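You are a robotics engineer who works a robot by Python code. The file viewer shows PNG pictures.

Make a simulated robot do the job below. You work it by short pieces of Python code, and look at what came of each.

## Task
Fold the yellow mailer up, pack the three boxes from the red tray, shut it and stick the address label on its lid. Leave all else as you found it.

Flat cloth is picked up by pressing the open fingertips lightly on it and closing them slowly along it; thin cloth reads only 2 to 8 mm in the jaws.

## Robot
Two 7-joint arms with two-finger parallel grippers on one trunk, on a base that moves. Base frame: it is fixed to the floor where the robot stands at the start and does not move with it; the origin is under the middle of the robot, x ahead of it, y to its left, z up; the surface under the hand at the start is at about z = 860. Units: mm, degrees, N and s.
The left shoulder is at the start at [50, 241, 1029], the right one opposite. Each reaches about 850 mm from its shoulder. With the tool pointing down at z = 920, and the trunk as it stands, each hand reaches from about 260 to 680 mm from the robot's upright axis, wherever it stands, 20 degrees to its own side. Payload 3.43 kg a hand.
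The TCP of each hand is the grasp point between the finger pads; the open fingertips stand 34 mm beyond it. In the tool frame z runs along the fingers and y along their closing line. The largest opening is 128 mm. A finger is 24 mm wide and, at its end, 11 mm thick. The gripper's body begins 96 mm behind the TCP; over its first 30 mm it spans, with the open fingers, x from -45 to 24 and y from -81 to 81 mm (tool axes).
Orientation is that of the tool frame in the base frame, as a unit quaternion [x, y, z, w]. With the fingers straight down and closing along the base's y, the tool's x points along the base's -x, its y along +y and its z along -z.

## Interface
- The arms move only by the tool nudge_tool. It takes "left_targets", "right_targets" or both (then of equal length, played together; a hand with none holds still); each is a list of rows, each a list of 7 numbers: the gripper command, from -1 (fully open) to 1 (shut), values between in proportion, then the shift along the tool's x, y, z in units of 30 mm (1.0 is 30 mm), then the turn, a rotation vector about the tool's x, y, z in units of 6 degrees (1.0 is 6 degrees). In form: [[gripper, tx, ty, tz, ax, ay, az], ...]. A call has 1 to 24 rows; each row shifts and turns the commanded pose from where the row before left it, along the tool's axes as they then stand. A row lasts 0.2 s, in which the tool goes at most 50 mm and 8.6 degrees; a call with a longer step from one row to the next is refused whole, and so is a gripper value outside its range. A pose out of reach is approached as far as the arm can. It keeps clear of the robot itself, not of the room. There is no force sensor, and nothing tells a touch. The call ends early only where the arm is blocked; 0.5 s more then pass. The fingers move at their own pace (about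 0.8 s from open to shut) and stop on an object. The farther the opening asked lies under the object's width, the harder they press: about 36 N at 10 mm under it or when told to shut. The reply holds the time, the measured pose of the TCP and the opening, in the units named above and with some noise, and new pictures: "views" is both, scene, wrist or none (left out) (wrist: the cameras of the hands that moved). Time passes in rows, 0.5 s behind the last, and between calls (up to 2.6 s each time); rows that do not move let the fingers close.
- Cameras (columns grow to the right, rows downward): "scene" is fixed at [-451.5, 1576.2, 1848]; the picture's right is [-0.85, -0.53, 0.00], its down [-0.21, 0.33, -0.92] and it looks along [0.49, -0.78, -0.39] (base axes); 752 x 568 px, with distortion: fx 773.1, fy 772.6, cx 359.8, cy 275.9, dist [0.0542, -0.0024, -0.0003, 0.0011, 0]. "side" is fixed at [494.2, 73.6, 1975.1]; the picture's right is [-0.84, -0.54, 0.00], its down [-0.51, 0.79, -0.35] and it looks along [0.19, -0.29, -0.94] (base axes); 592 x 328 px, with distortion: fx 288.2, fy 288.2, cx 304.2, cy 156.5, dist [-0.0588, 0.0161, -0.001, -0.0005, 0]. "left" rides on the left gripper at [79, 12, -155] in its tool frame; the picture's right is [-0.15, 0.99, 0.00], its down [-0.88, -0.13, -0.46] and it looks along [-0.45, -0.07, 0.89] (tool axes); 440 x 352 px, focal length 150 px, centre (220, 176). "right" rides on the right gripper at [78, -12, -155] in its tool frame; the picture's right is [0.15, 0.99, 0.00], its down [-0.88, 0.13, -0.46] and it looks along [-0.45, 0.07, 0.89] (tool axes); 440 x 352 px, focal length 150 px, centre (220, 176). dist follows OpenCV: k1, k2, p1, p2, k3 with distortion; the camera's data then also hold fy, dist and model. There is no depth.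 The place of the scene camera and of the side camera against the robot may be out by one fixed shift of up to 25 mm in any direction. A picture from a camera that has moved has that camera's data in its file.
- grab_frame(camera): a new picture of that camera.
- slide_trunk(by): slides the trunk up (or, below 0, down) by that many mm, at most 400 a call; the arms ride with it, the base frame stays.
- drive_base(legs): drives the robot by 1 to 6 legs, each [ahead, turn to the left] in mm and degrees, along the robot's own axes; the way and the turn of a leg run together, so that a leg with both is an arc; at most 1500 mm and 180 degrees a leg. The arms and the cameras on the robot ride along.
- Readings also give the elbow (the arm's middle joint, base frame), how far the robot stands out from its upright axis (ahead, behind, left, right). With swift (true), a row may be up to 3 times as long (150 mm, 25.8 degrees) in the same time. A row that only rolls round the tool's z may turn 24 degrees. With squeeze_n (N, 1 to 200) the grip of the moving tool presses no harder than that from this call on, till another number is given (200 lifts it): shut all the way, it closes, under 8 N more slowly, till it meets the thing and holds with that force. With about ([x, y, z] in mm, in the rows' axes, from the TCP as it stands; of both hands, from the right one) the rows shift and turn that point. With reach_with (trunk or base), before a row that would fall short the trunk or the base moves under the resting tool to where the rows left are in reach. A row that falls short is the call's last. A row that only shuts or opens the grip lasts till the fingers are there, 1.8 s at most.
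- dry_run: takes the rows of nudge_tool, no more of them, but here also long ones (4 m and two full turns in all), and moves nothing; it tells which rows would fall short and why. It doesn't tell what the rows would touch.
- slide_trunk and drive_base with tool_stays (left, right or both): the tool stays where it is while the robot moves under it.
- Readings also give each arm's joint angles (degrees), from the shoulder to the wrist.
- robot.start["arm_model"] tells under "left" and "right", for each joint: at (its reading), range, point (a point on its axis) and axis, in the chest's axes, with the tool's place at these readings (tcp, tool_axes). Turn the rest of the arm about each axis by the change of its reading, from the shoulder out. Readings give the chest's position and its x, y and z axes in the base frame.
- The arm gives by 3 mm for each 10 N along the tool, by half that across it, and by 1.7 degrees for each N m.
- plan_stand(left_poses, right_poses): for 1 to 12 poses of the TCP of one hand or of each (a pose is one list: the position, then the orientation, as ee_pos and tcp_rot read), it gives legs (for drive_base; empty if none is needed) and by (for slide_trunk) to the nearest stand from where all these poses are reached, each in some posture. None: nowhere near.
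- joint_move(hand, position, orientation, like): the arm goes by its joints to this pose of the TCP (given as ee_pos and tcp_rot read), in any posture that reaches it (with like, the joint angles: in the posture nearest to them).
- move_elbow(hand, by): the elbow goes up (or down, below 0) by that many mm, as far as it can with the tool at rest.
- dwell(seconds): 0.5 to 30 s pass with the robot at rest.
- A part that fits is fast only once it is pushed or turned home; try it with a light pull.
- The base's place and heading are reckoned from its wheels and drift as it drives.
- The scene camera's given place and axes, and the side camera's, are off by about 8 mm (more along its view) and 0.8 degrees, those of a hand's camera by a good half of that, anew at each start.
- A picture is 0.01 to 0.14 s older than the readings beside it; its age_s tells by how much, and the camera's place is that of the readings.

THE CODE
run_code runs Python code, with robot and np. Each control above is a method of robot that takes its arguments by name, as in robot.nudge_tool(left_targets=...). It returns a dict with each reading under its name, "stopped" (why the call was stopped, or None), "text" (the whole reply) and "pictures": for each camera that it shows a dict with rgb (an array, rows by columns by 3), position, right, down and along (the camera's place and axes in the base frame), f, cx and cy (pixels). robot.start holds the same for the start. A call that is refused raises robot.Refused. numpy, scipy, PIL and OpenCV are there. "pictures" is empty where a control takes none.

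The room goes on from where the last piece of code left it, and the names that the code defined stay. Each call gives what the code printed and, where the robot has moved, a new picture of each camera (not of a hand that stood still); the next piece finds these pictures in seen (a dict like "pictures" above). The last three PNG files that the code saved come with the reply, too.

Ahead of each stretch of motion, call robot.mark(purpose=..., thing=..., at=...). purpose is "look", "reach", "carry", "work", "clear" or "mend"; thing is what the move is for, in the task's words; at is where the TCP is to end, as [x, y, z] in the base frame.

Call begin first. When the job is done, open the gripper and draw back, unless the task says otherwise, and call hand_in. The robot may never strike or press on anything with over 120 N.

Request:
begin()

```text
The code runs in /workdir/runs/start0.
clock: 0.0
left_ee_pos: [413.7, 296.9, 1127.3]
left_tcp_rot: [0.0, 1.0, 0.0, 0.0]
left_gripper_width: 127.9
left_joint angles: [-20.8, 143.4, 44.5, 78.7, 137.7, -106.4, 27.0]
left_elbow: [153.6, 415.1, 1265.0]
right_ee_pos: [429.5, -95.2, 1068.5]
right_tcp_rot: [0.0, 1.0, 0.0, 0.0]
right_gripper_width: 127.9
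right_joint angles: [117.7, 21.2, -77.4, 80.2, -66.1, 115.2, -112.6]
right_elbow: [310.6, -335.5, 1168.3]
trunk travel left (down, up): [-200.0, 201.0]
robot x, y, heading: [-2.7, -3.0, 0.2]
stands out: [475.0, 280.0, 488.0, 403.0]
chest position: [-1.9, -0.4, 1029.4]
chest axes: [[1.0, 0.0, 0.0], [0.0, 1.0, 0.0], [0.0, 0.0, 1.0]]
at 0 s; pictures: scene, right, left, side
```

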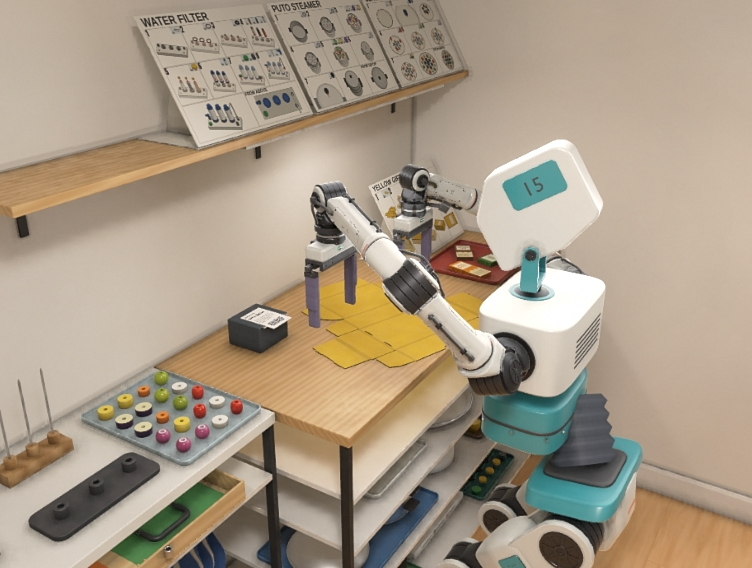

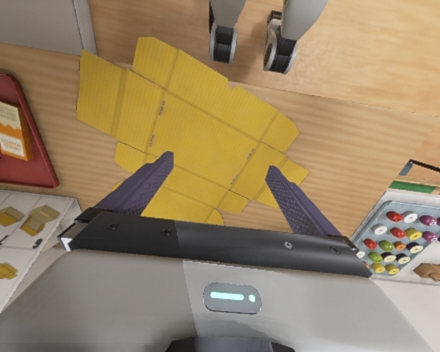

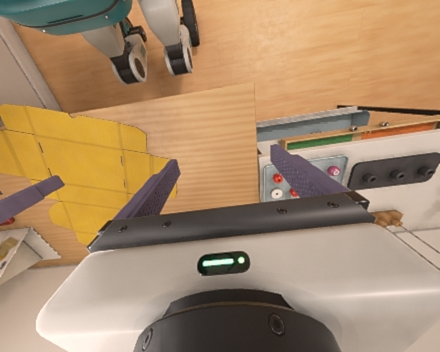

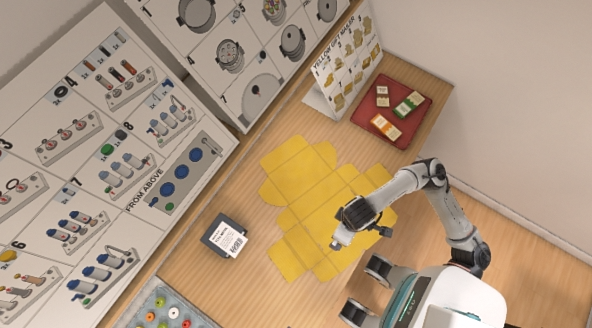

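```python
from PIL import Image
import cv2, json
print(robot.start.keys())
for k,v in robot.start['pictures'].items():
    print(k, {a:(b if a!='rgb' else b.shape) for a,b in v.items()})
P0=robot.start['pictures']
def save(rgb,name,box=None,s=3):
    im=Image.fromarray(rgb)
    if box: im=im.crop(box)
    im=im.resize((int(im.width*s),int(im.height*s)),Image.LANCZOS)
    im.save(name)
save(P0['side']['rgb'],'a.png',(180,0,470,300),4)
save(P0['scene']['rgb'],'b.png',(200,140,540,400),4)
save(P0['right']['rgb'],'c.png',None,3)
print(robot.start['arm_model'])
print(robot.start['text'])
```

```text
dict_keys(['stopped', 'text', 'clock', 'left_ee_pos', 'left_tcp_rot', 'left_gripper_width', 'left_joint angles', 'left_elbow', 'right_ee_pos', 'right_tcp_rot', 'right_gripper_width', 'right_joint angles', 'right_elbow', 'trunk travel left (down, up)', 'robot x, y, heading', 'stands out', 'chest position', 'chest axes', 'pictures', 'arm_model'])
scene {'position': array([-451.5, 1576.2, 1848. ]), 'right': array([-0.8462, -0.5328,  0.    ]), 'down': array([-0.2096,  0.3329, -0.9194]), 'along': array([ 0.4899, -0.778 , -0.3934]), 'f': 773.1, 'cx': 359.8, 'cy': 275.9, 'fy': 772.6, 'dist': array([ 0.0542, -0.0024, -0.0003,  0.0011,  0.    ]), 'model': 'radial', 'age_s': 0.049, 'rgb': (568, 752, 3)}
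right {'position': array([ 353.9, -105.3, 1224.1]), 'right': array([-0.1449,  0.9894,  0.0014]), 'down': array([0.8809, 0.1284, 0.4557]), 'along': array([ 0.4507,  0.0672, -0.8902]), 'f': 149.6, 'cx': 220.0, 'cy': 176.0, 'age_s': 0.037, 'rgb': (352, 440, 3)}
left {'position': array([ 333.9,  309.5, 1282.8]), 'right': array([ 1.470e-01,  9.891e-01, -9.000e-04]), 'down': array([ 0.8804, -0.1304,  0.4559]), 'along': array([ 0.4508, -0.0678, -0.89  ]), 'f': 149.6, 'cx': 220.0, 'cy': 176.0, 'age_s': 0.035, 'rgb': (352, 440, 3)}
side {'position': array([ 494.2,   73.6, 1975.1]), 'right': array([-0.8398, -0.5429,  0.    ]), 'down': array([-0.5091,  0.7876, -0.3472]), 'along': array([ 0.1885, -0.2916, -0.9378]), 'f': 288.2, 'cx': 304.2, 'cy': 156.5, 'fy': 288.2, 'dist': array([-0.0588,  0.0161, -0.001 , -0.0005,  0.    ]), 'model': 'radial', 'age_s': 0.038, 'rgb': (328, 592, 3)}
{'left': {'at': [-20.78, 143.43, 44.48, 78.71, 137.7, -106.37, 27.01], 'range': [[-66.0, 170.0], [-23.0, 147.0], [-147.0, 147.0], [2.0, 144.0], [-164.0, 164.0], [-115.0, 115.0], [-172.0, 172.0]], 'point': [[50.0, 176.8, 0.0], [50.0, 241.2, 0.0], [76.5, 296.6, 69.8], [154.6, 414.6, 235.5], [239.1, 386.7, 276.7], [413.6, 297.9, 334.2], [413.6, 297.9, 279.2]], 'axis': [[0.0, -1.0, 0.0], [0.9349, 0.0, -0.3548], [-0.285, -0.5957, -0.7509], [0.5043, 0.573, -0.646], [-0.8551, 0.4353, -0.2815], [-0.4537, -0.8911, 0.0002], [0.0005, 0.0, 1.0]], 'slides': [False, False, False, False, False, False, False], 'tcp': [413.5, 297.9, 98.2], 'tool_axes': [[-1.0, -0.0005, 0.0005], [-0.0005, 1.0, 0.0], [-0.0005, 0.0, -1.0]]}, 'right': {'at': [117.74, 21.19, -77.45, 80.2, -66.07, 115.16, -112.63], 'range': [[-66.0, 170.0], [-23.0, 147.0], [-147.0, 147.0], [2.0, 144.0], [-164.0, 164.0], [-115.0, 115.0], [-172.0, 172.0]], 'point':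 [[50.0, -176.7, 0.0], [50.0, -241.1, 0.0], [126.7, -274.8, 40.4], [310.0, -335.0, 141.7], [359.0, -265.0, 189.8], [430.1, -94.6, 276.6], [430.1, -94.6, 221.6]], 'axis': [[0.0, -1.0, 0.0], [0.4655, 0.0, -0.885], [0.8252, -0.3614, 0.434], [-0.5239, -0.2026, 0.8273], [0.3484, 0.8353, 0.4252], [-0.923, 0.3849, 0.0002], [-0.0001, 0.0001, -1.0]], 'slides': [False, False, False, False, False, False, False], 'tcp': [430.1, -94.6, 40.6], 'tool_axes': [[-1.0, 0.0, 0.0001], [0.0, 1.0, 0.0001], [-0.0001, 0.0001, -1.0]]}}
clock: 0.0
left_ee_pos: [413.7, 296.9, 1127.3]
left_tcp_rot: [0.0, 1.0, 0.0, 0.0]
left_gripper_width: 127.9
left_joint angles: [-20.8, 143.4, 44.5, 78.7, 137.7, -106.4, 27.0]
left_elbow: [153.6, 415.1, 1265.0]
right_ee_pos: [429.5, -95.2, 1068.5]
right_tcp_rot: [0.0, 1.0, 0.0, 0.0]
right_gripper_width: 127.9
right_joint angles: [117.7, 21.2, -77.4, 80.2, -66.1, 115.2, -112.6]
right_elbow: [310.6, -335.5, 1168.3]
trunk travel left (down, up): [-200.0, 201.0]
robot x, y, heading: [-2.7, -3.0, 0.2]
stands out: [475.0, 280.0, 488.0, 403.0]
chest position: [-1.9, -0.4, 1029.4]
chest axes: [[1.0, 0.0, 0.0], [0.0, 1.0, 0.0], [0.0, 0.0, 1.0]]
at 0 s; pictures: a.png, b.png, c.png
```

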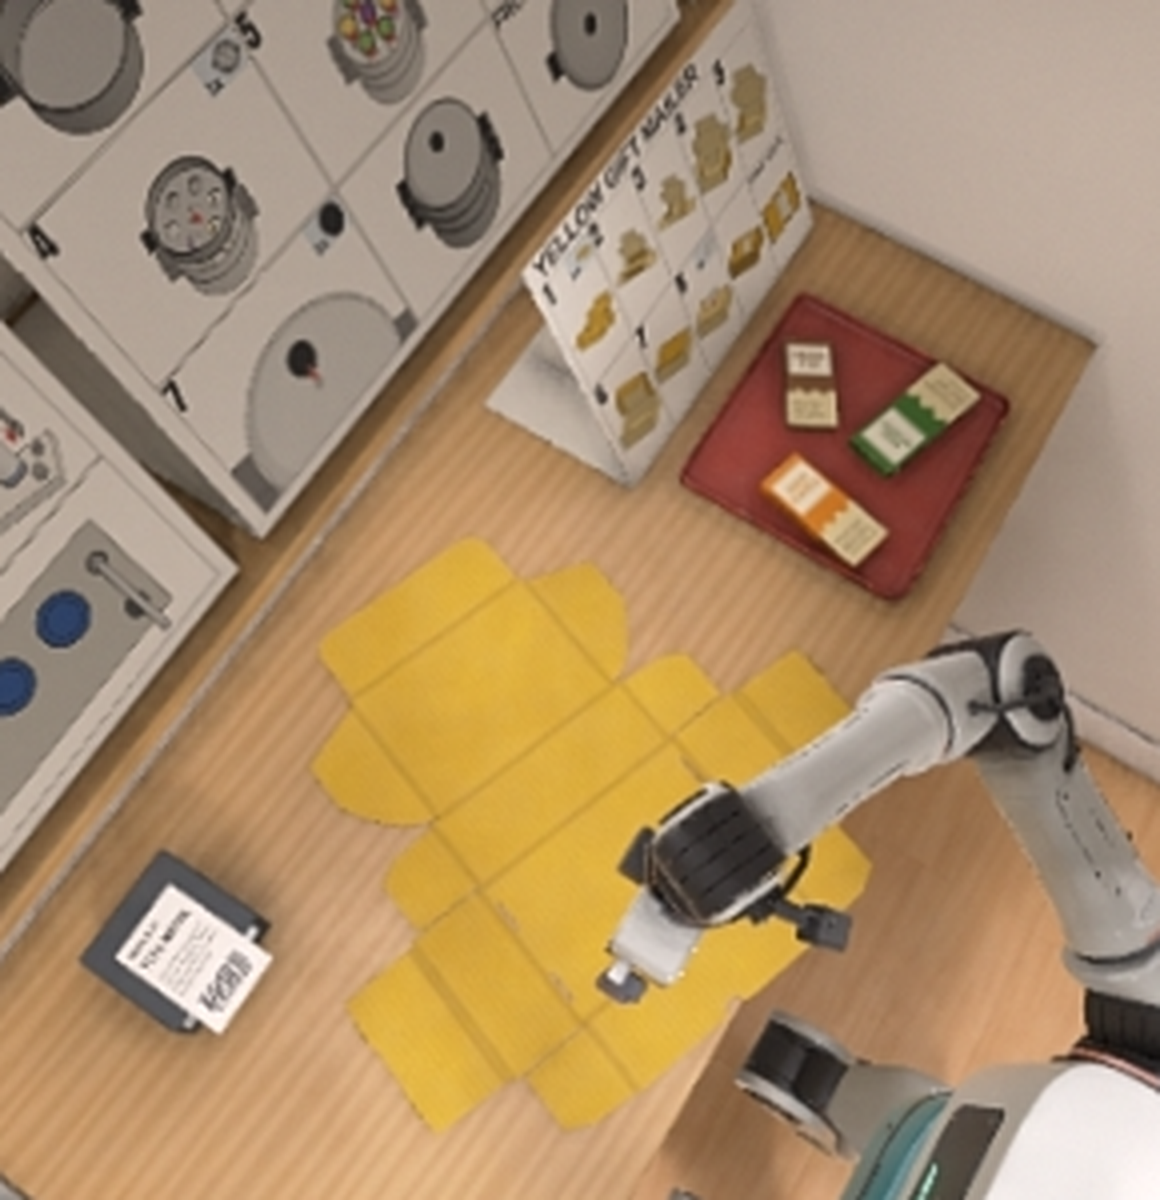

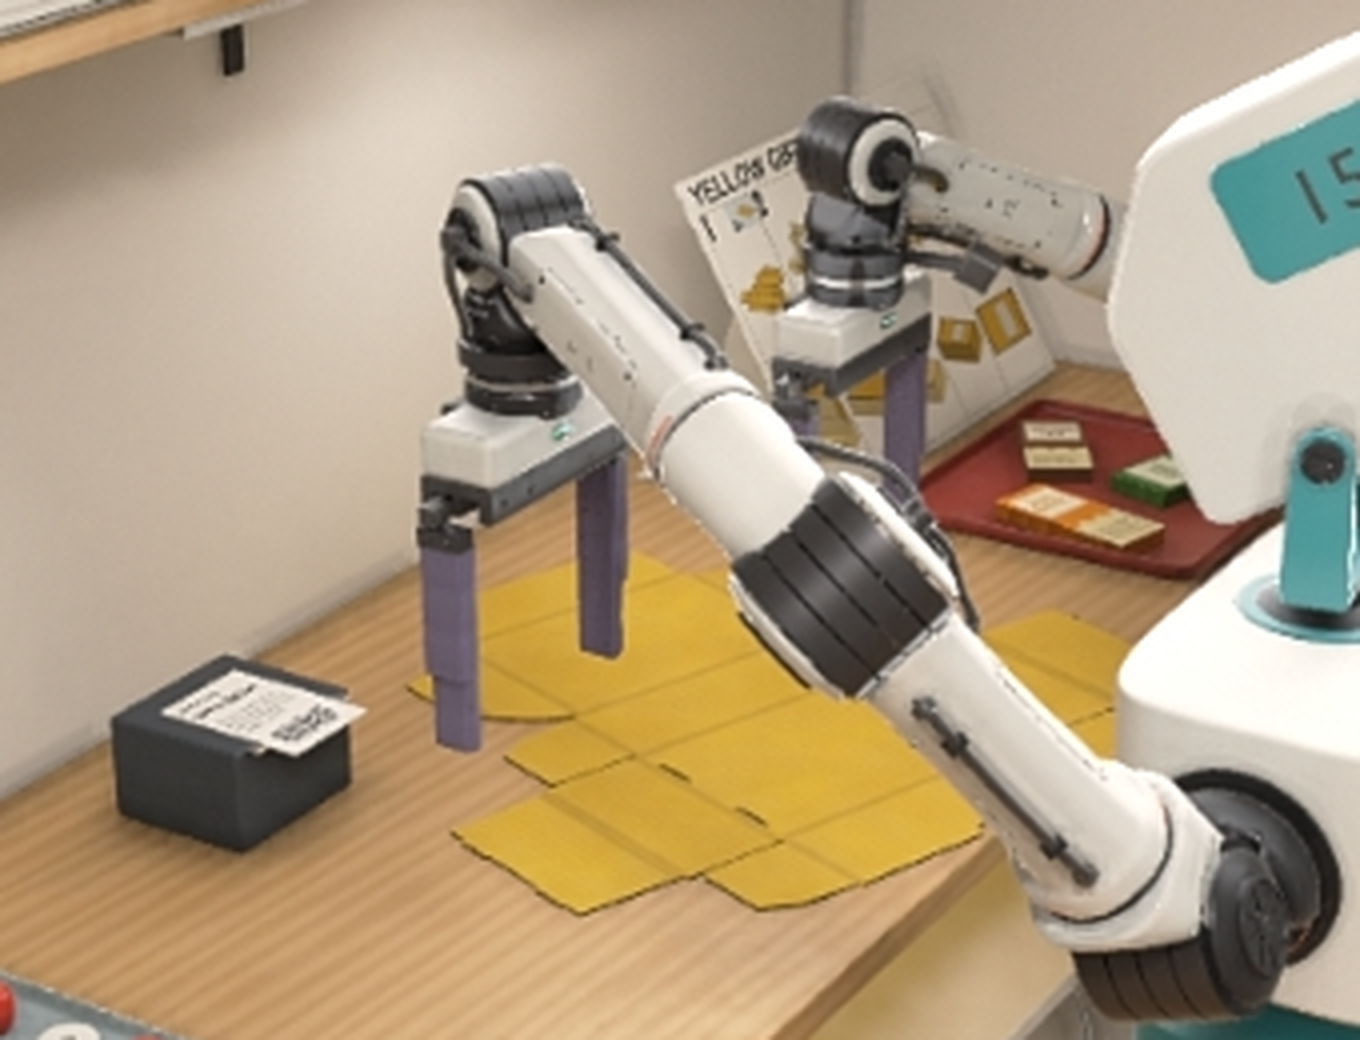

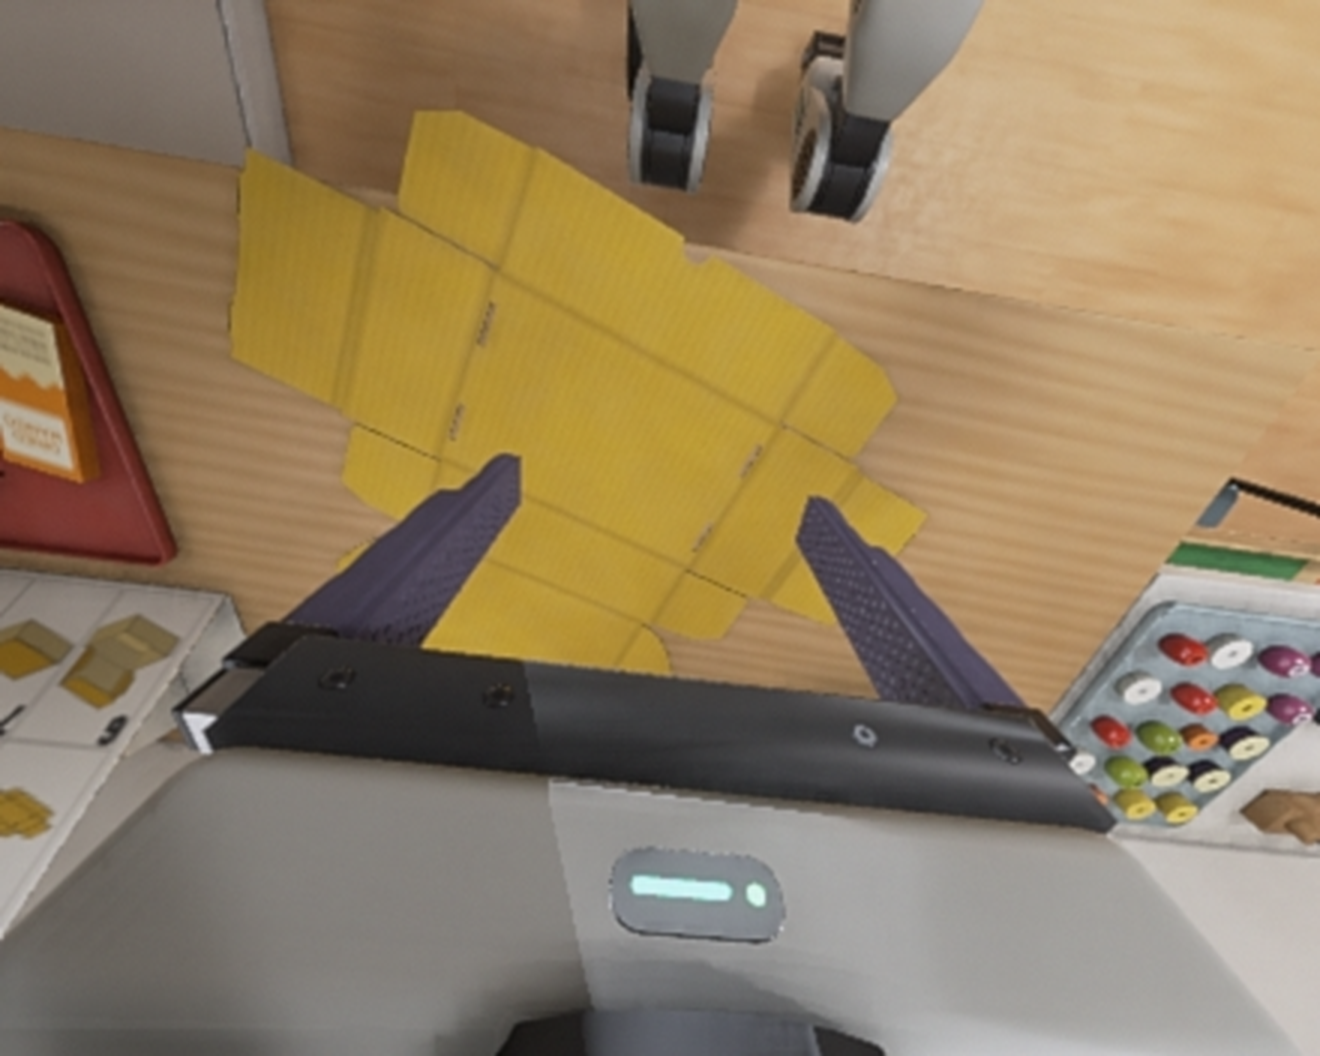

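```python
from scipy.spatial.transform import Rotation as Rot
from PIL import ImageDraw
def camR(c): return np.array([c['right'],c['down'],c['along']],float)
def proj(c,P):
    P=np.asarray(P,float); sh=P.shape[:-1]
    q=(P.reshape(-1,3)-c['position'])@camR(c).T
    z=q[:,2].copy(); z[z<1]=np.nan
    x=q[:,0]/z;y=q[:,1]/z
    if 'dist' in c:
        k1,k2,p1,p2,k3=c['dist']; r2=x*x+y*y
        d=1+k1*r2+k2*r2**2+k3*r2**3
        x,y=x*d+2*p1*x*y+p2*(r2+2*x*x), y*d+p1*(r2+2*y*y)+2*p2*x*y
    return np.stack([c['f']*x+c['cx'],c.get('fy',c['f'])*y+c['cy']],-1).reshape(sh+(2,))
def ray(c,uv):
    u,v=uv
    xd=(u-c['cx'])/c['f'];yd=(v-c['cy'])/c.get('fy',c['f'])
    x,y=xd,yd
    if 'dist' in c:
        k1,k2,p1,p2,k3=c['dist']
        for i in range(20):
            r2=x*x+y*y;d=1+k1*r2+k2*r2**2+k3*r2**3
            x=(xd-2*p1*x*y-p2*(r2+2*x*x))/d; y=(yd-p1*(r2+2*y*y)-2*p2*x*y)/d
    d=np.array([x,y,1.])@camR(c)
    return d/np.linalg.norm(d)
def bp(c,uv,z):
    d=ray(c,uv);p=np.array(c['position'],float)
    return p+d*(z-p[2])/d[2]
def tri(obs):
    A=np.zeros((3,3));b=np.zeros(3)
    for c,uv in obs:
        d=ray(c,uv);M=np.eye(3)-np.outer(d,d);A+=M;b+=M@c['position']
    p=np.linalg.solve(A,b)
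    return p,[np.round(proj(c,p)-uv,1) for c,uv in obs]
def avg(cam,n=8):
    fs=[robot.grab_frame(camera=cam)['pictures'][cam] for i in range(n)]
    c=dict(fs[-1]); c['rgb']=np.clip(np.mean([f['rgb'].astype(float) for f in fs],0)+.5,0,255).astype(np.uint8)
    c['position']=np.mean([f['position'] for f in fs],0)
    for k in ('right','down','along'): c[k]=np.mean([f[k] for f in fs],0)
    return c
def ortho(c,z,xr,yr,s=2,name=None,grid=50):
    # image: up = +x, left = +y
    xs=np.arange(xr[1],xr[0],-1/s);ys=np.arange(yr[1],yr[0],-1/s)
    X,Y=np.meshgrid(xs,ys,indexing='ij')
    uv=proj(c,np.stack([X,Y,np.full_like(X,z)],-1)).astype(np.float32)
    uv=np.nan_to_num(uv,nan=-10)
    im=cv2.remap(c['rgb'],uv[...,0],uv[...,1],cv2.INTER_CUBIC)
    I=Image.fromarray(im);d=ImageDraw.Draw(I)
    if grid:
        for x in range(int(np.ceil(xr[0]/grid))*grid,int(xr[1]),grid):
            for y in range(int(np.ceil(yr[0]/grid))*grid,int(yr[1]),grid):
                u=(yr[1]-y)*s;v=(xr[1]-x)*s
                d.line([u-4,v,u+4,v],fill=(0,0,255));d.line([u,v-4,u,v+4],fill=(0,0,255))
            d.text((2,(xr[1]-x)*s),str(x),fill=(0,0,255))
        for y in range(int(np.ceil(yr[0]/grid))*grid,int(yr[1]),grid): d.text(((yr[1]-y)*s,2),str(y),fill=(0,0,255))
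    if name:I.save(name)
    return I
r=robot.grab_frame(camera='side'); print(r.keys(), r.get('clock'))
A0={k:avg(k) for k in ('side','scene','right','left')}
ortho(A0['side'],860,(200,950),(-700,450),1.3,'a.png')
ortho(A0['right'],860,(200,950),(-700,450),1.3,'b.png')
ortho(A0['scene'],860,(200,950),(-700,450),1.3,'c.png')
```

```text
dict_keys(['stopped', 'text', 'taken', 'pictures']) None
at 0 s; pictures: a.png, b.png, c.png
```

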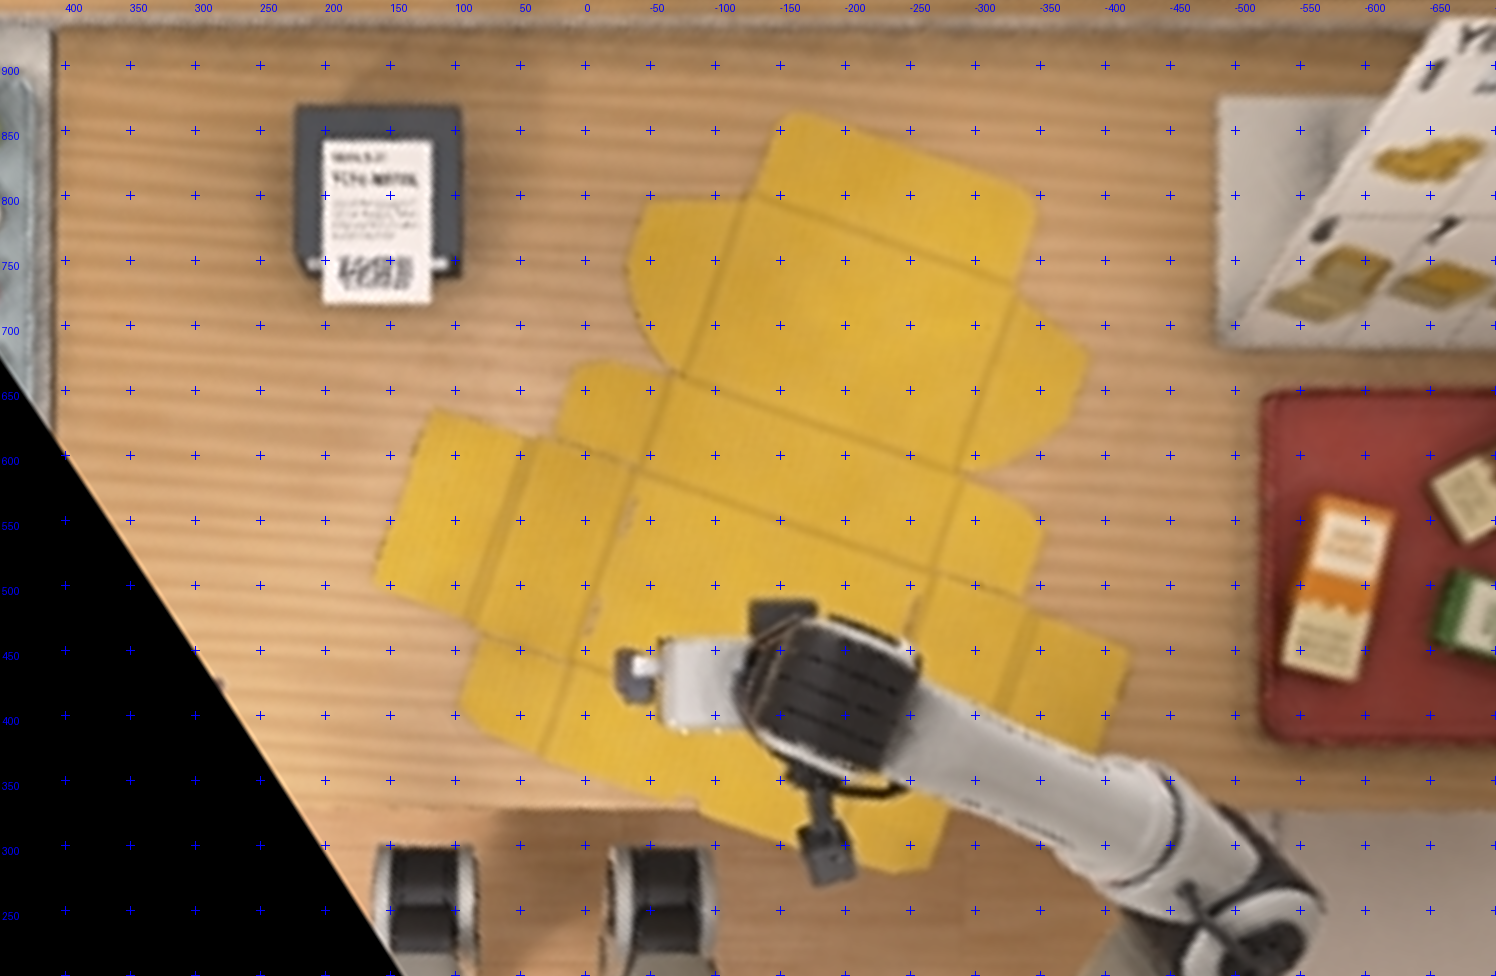

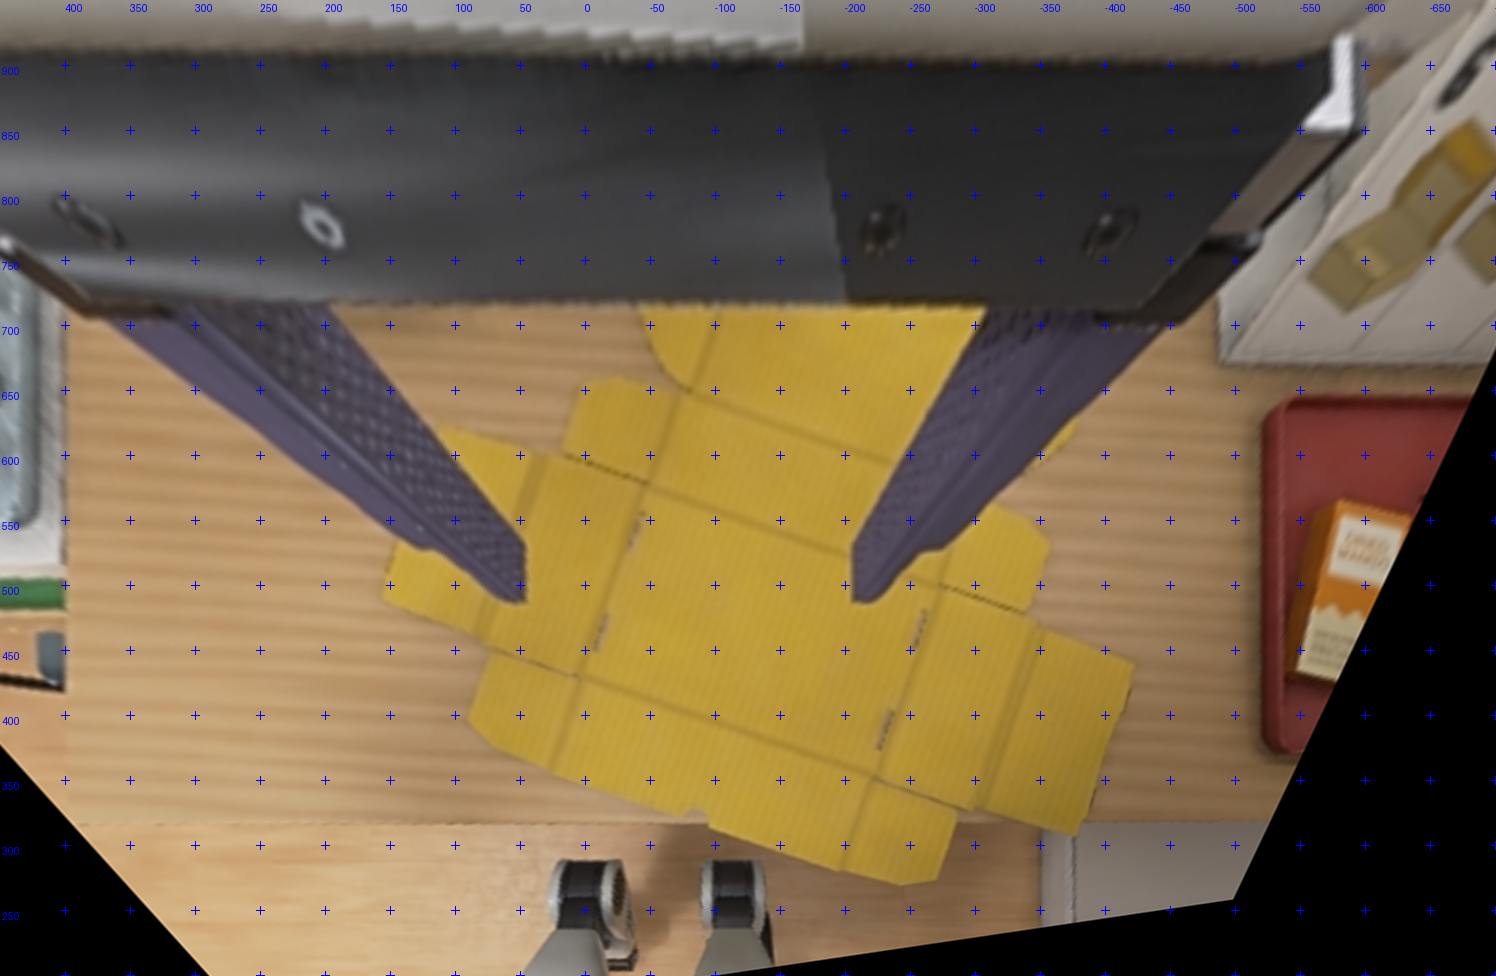

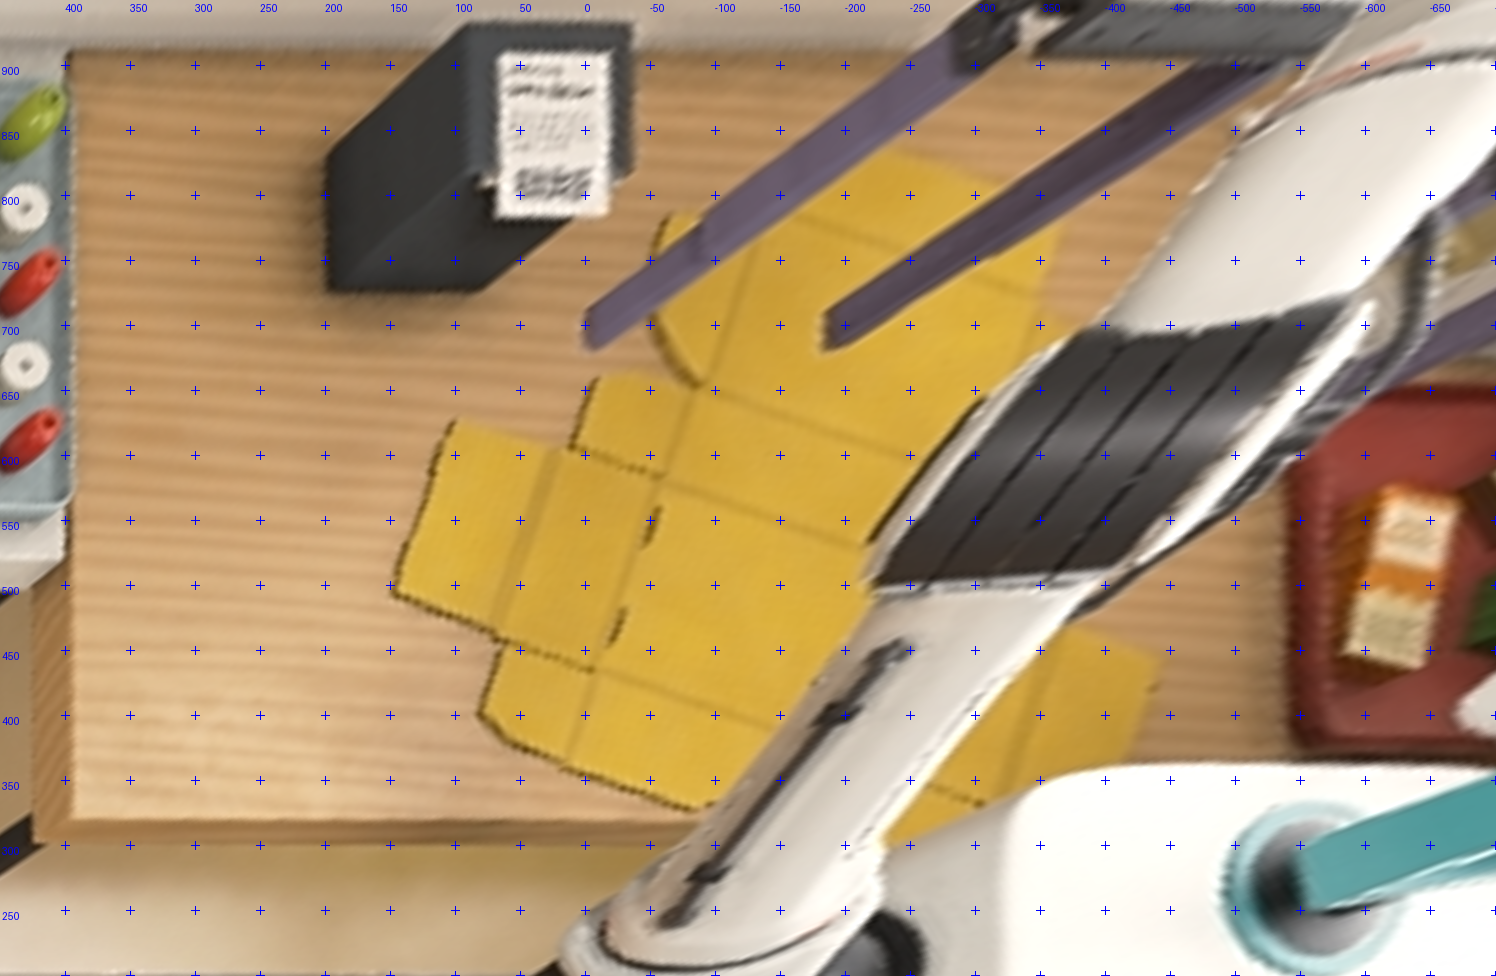

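```python
S=avg('side',24);Sc=avg('scene',12)
def rect(c,pts,W,H,name):
    M=cv2.getPerspectiveTransform(np.float32(pts),np.float32([[0,0],[W,0],[W,H],[0,H]]))
    im=cv2.warpPerspective(c['rgb'],M,(W,H),flags=cv2.INTER_CUBIC)
    Image.fromarray(im).save(name)
rect(S,[[310.8,67.8],[367,1],[383,51.5],[337,120.5]],1400,900,'a.png')
save(Sc['rgb'],'b.png',(360,150,480,270),10)
save(np.rot90(A0['right']['rgb'],2).copy(),'c.png',(340,20,440,180),8)
```

```text
at 0 s; pictures: a.png, b.png, c.png
```

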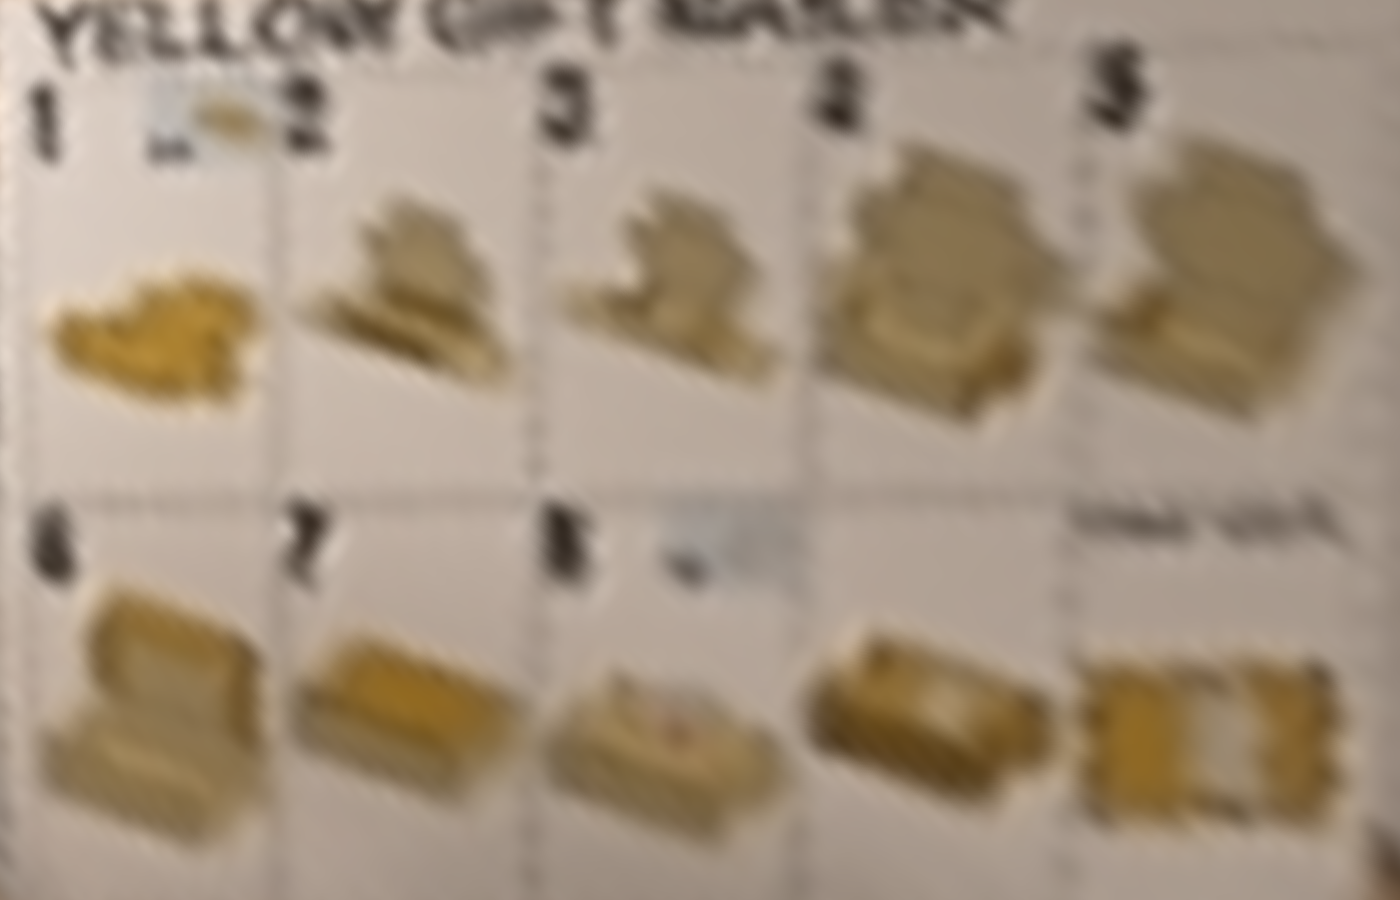

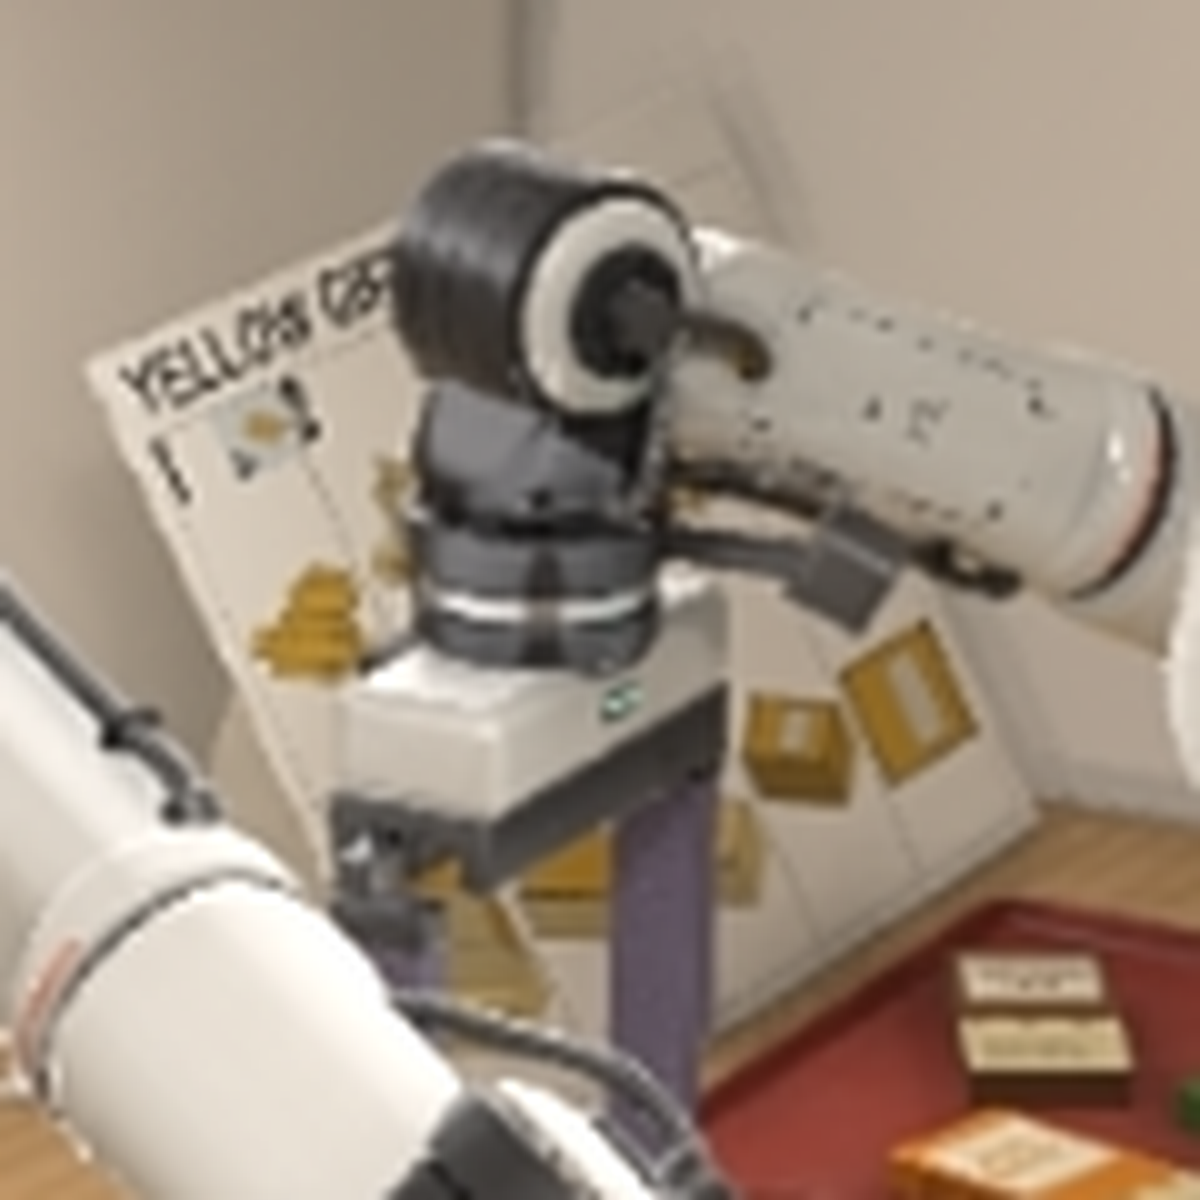

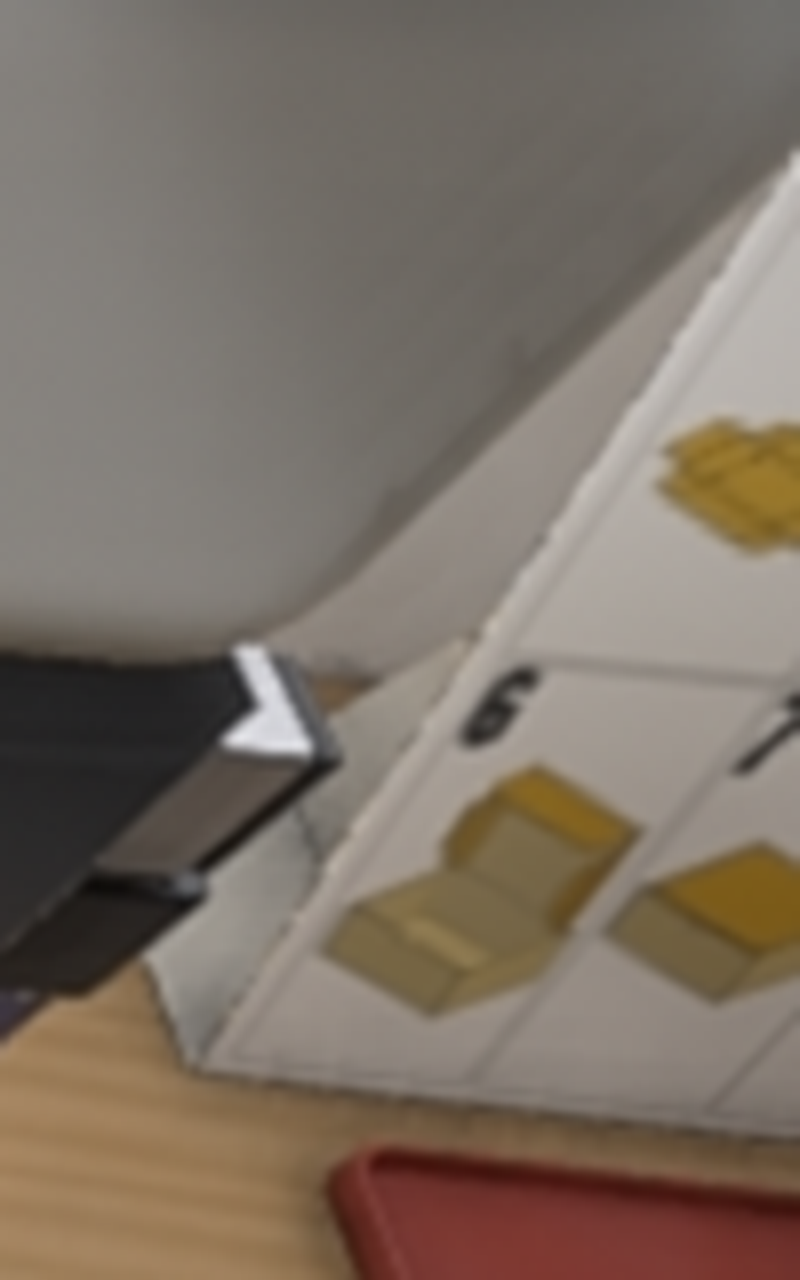

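```python
Rr=avg('right',16);Ll=avg('left',16)
save(Sc['rgb'],'a.png',(290,225,380,340),11)
save(Rr['rgb'],'b.png',(100,130,340,250),6)
save(Sc['rgb'],'c.png',(215,280,455,380),6)
```

```text
at 0 s; pictures: a.png, b.png, c.png
```

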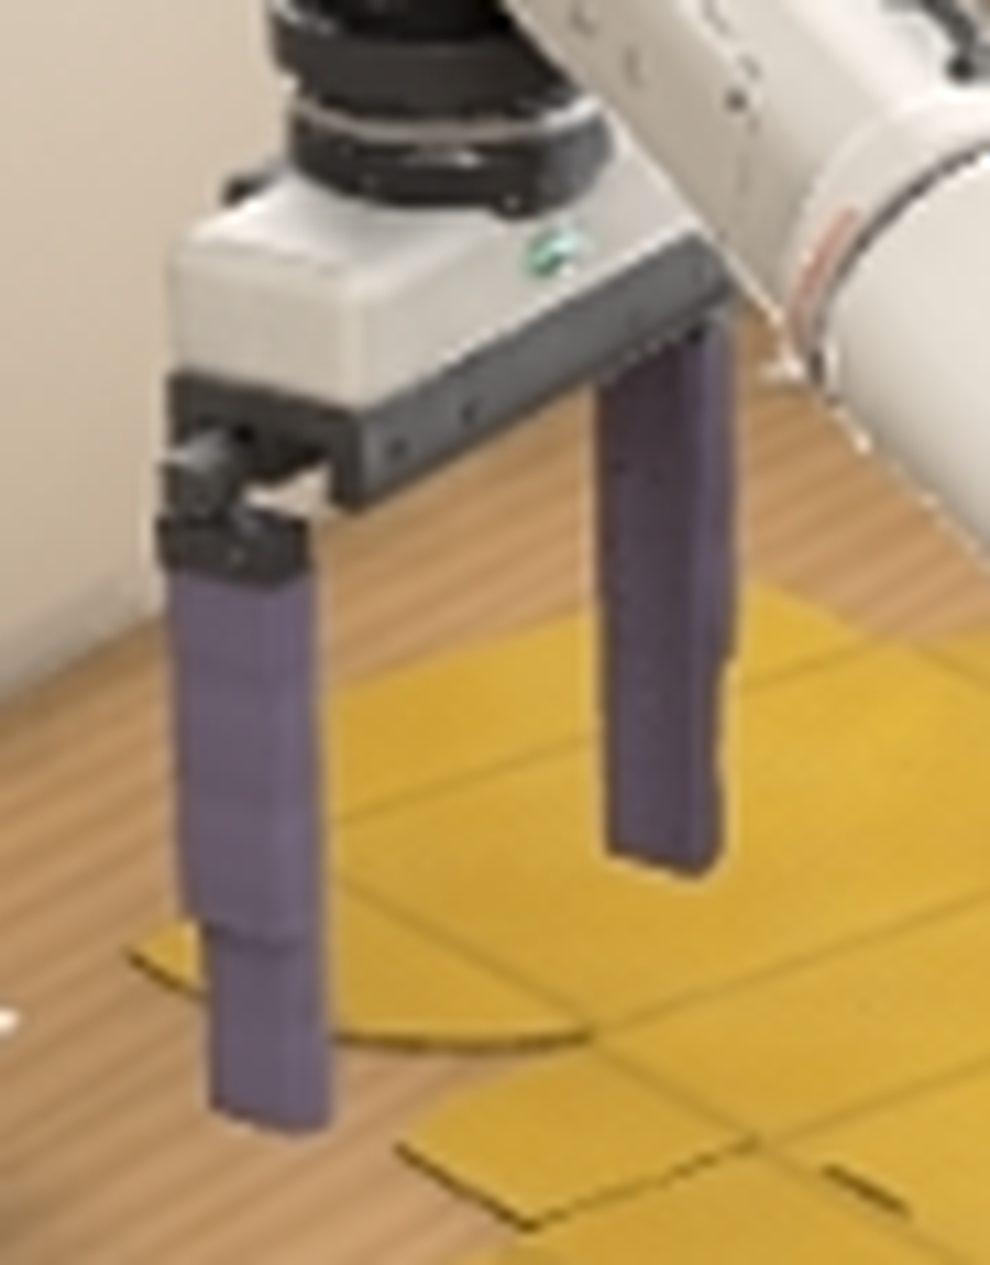

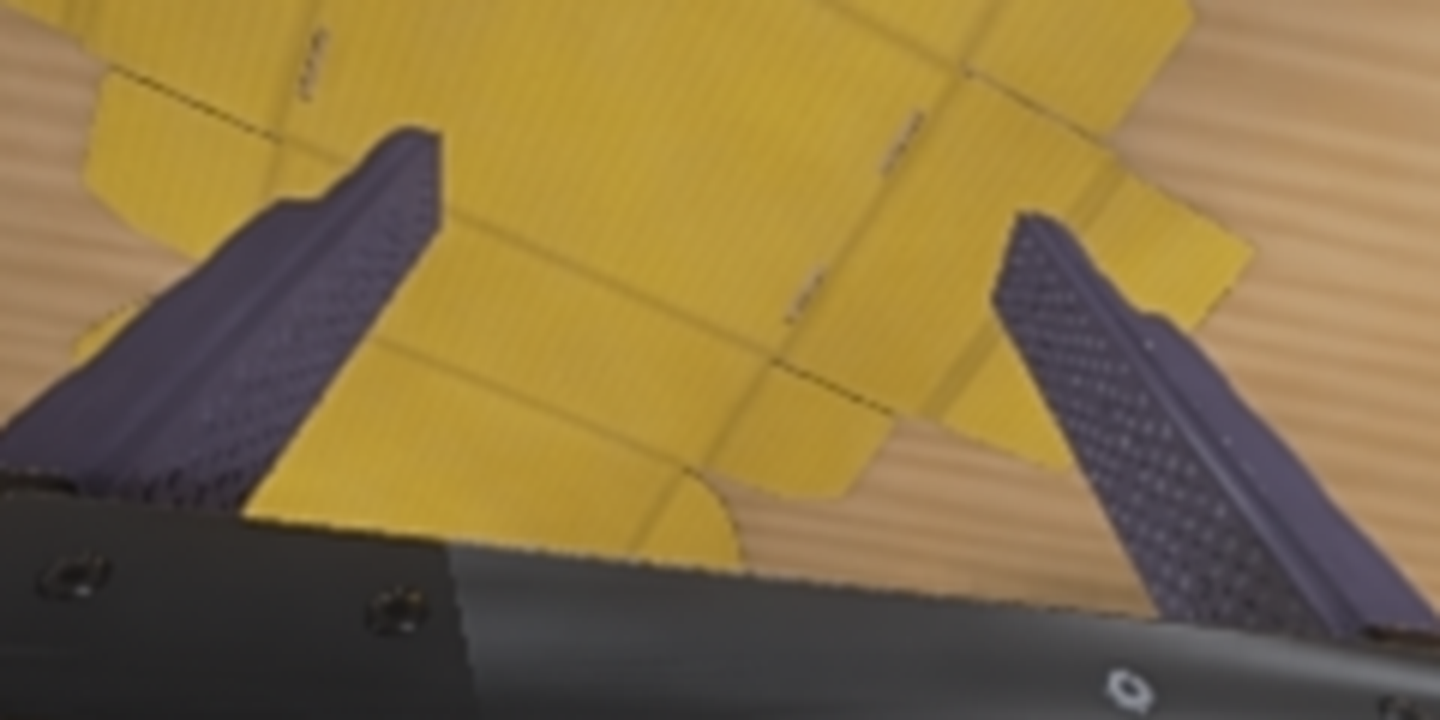

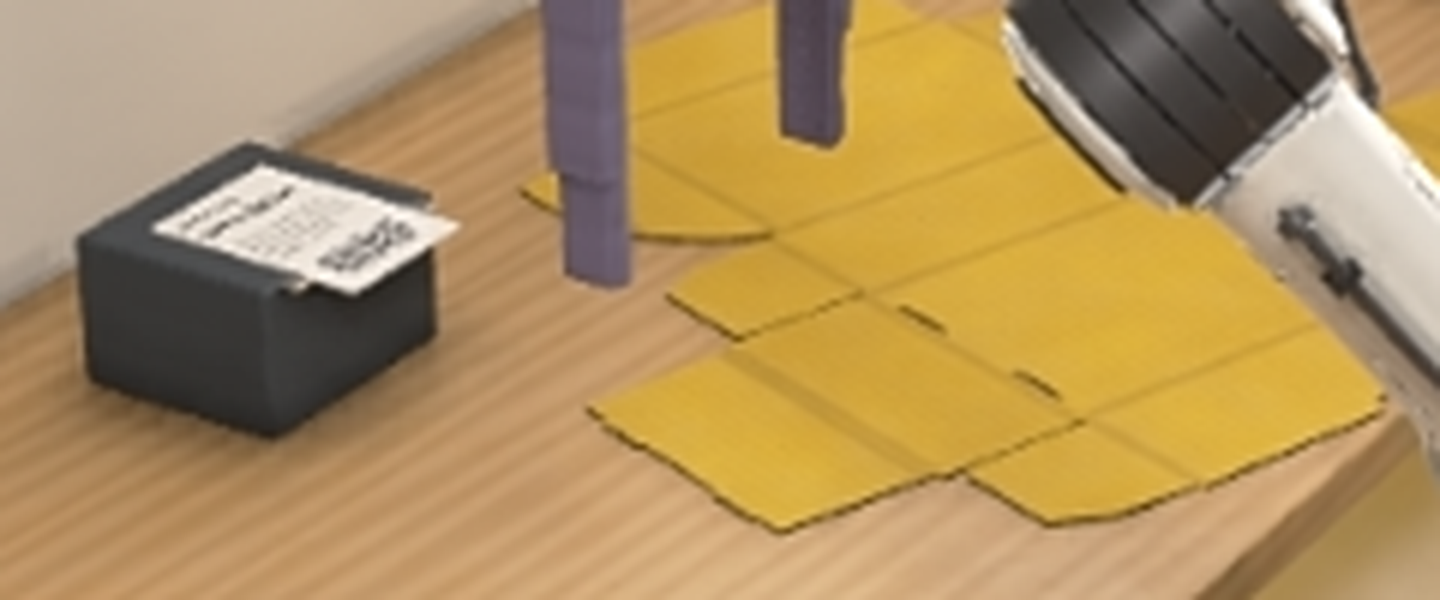

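```python
def frame(o,deg):
    a=np.radians(deg); T=np.eye(4); T[:3,:3]=Rot.from_euler('z',deg,degrees=True).as_matrix(); T[:3,3]=o; return T
def tf(T,P): P=np.asarray(P,float); return P@T[:3,:3].T+T[:3,3]
def orthoF(c,T,h,ur,vr,s=2,name=None,grid=20,lab=1,contrast=None):
    xs=np.arange(ur[1],ur[0],-1/s);ys=np.arange(vr[1],vr[0],-1/s)
    X,Y=np.meshgrid(xs,ys,indexing='ij')
    uv=proj(c,tf(T,np.stack([X,Y,np.full_like(X,h)],-1))).astype(np.float32)
    uv=np.nan_to_num(uv,nan=-10)
    im=cv2.remap(c['rgb'],uv[...,0],uv[...,1],cv2.INTER_CUBIC)
    if contrast: im=np.clip((im.astype(float)-np.array(contrast[0]))*contrast[1]+128,0,255).astype(np.uint8)
    I=Image.fromarray(im);d=ImageDraw.Draw(I)
    if grid:
        for x in range(int(np.ceil(ur[0]/grid))*grid,int(ur[1]),grid):
            for y in range(int(np.ceil(vr[0]/grid))*grid,int(vr[1]),grid):
                u=(vr[1]-y)*s;v=(ur[1]-x)*s
                d.line([u-2,v,u+2,v],fill=(0,0,255));d.line([u,v-2,u,v+2],fill=(0,0,255))
            d.text((2,(ur[1]-x)*s-5),str(x),fill=(0,0,255))
        for y in range(int(np.ceil(vr[0]/grid))*grid,int(vr[1]),grid): d.text(((vr[1]-y)*s-8,2),str(y),fill=(0,0,255))
    if name:I.save(name)
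    return I
B=frame([465,-134,860],-19.0)
orthoF(Rr,B,2,(-180,260),(-300,300),2.5,'a.png')
orthoF(S,B,2,(-180,400),(-300,300),2.5,'b.png')
orthoF(Ll,B,2,(-180,260),(-300,300),2.5,'c.png')
```

```text
at 0 s; pictures: a.png, b.png, c.png
```

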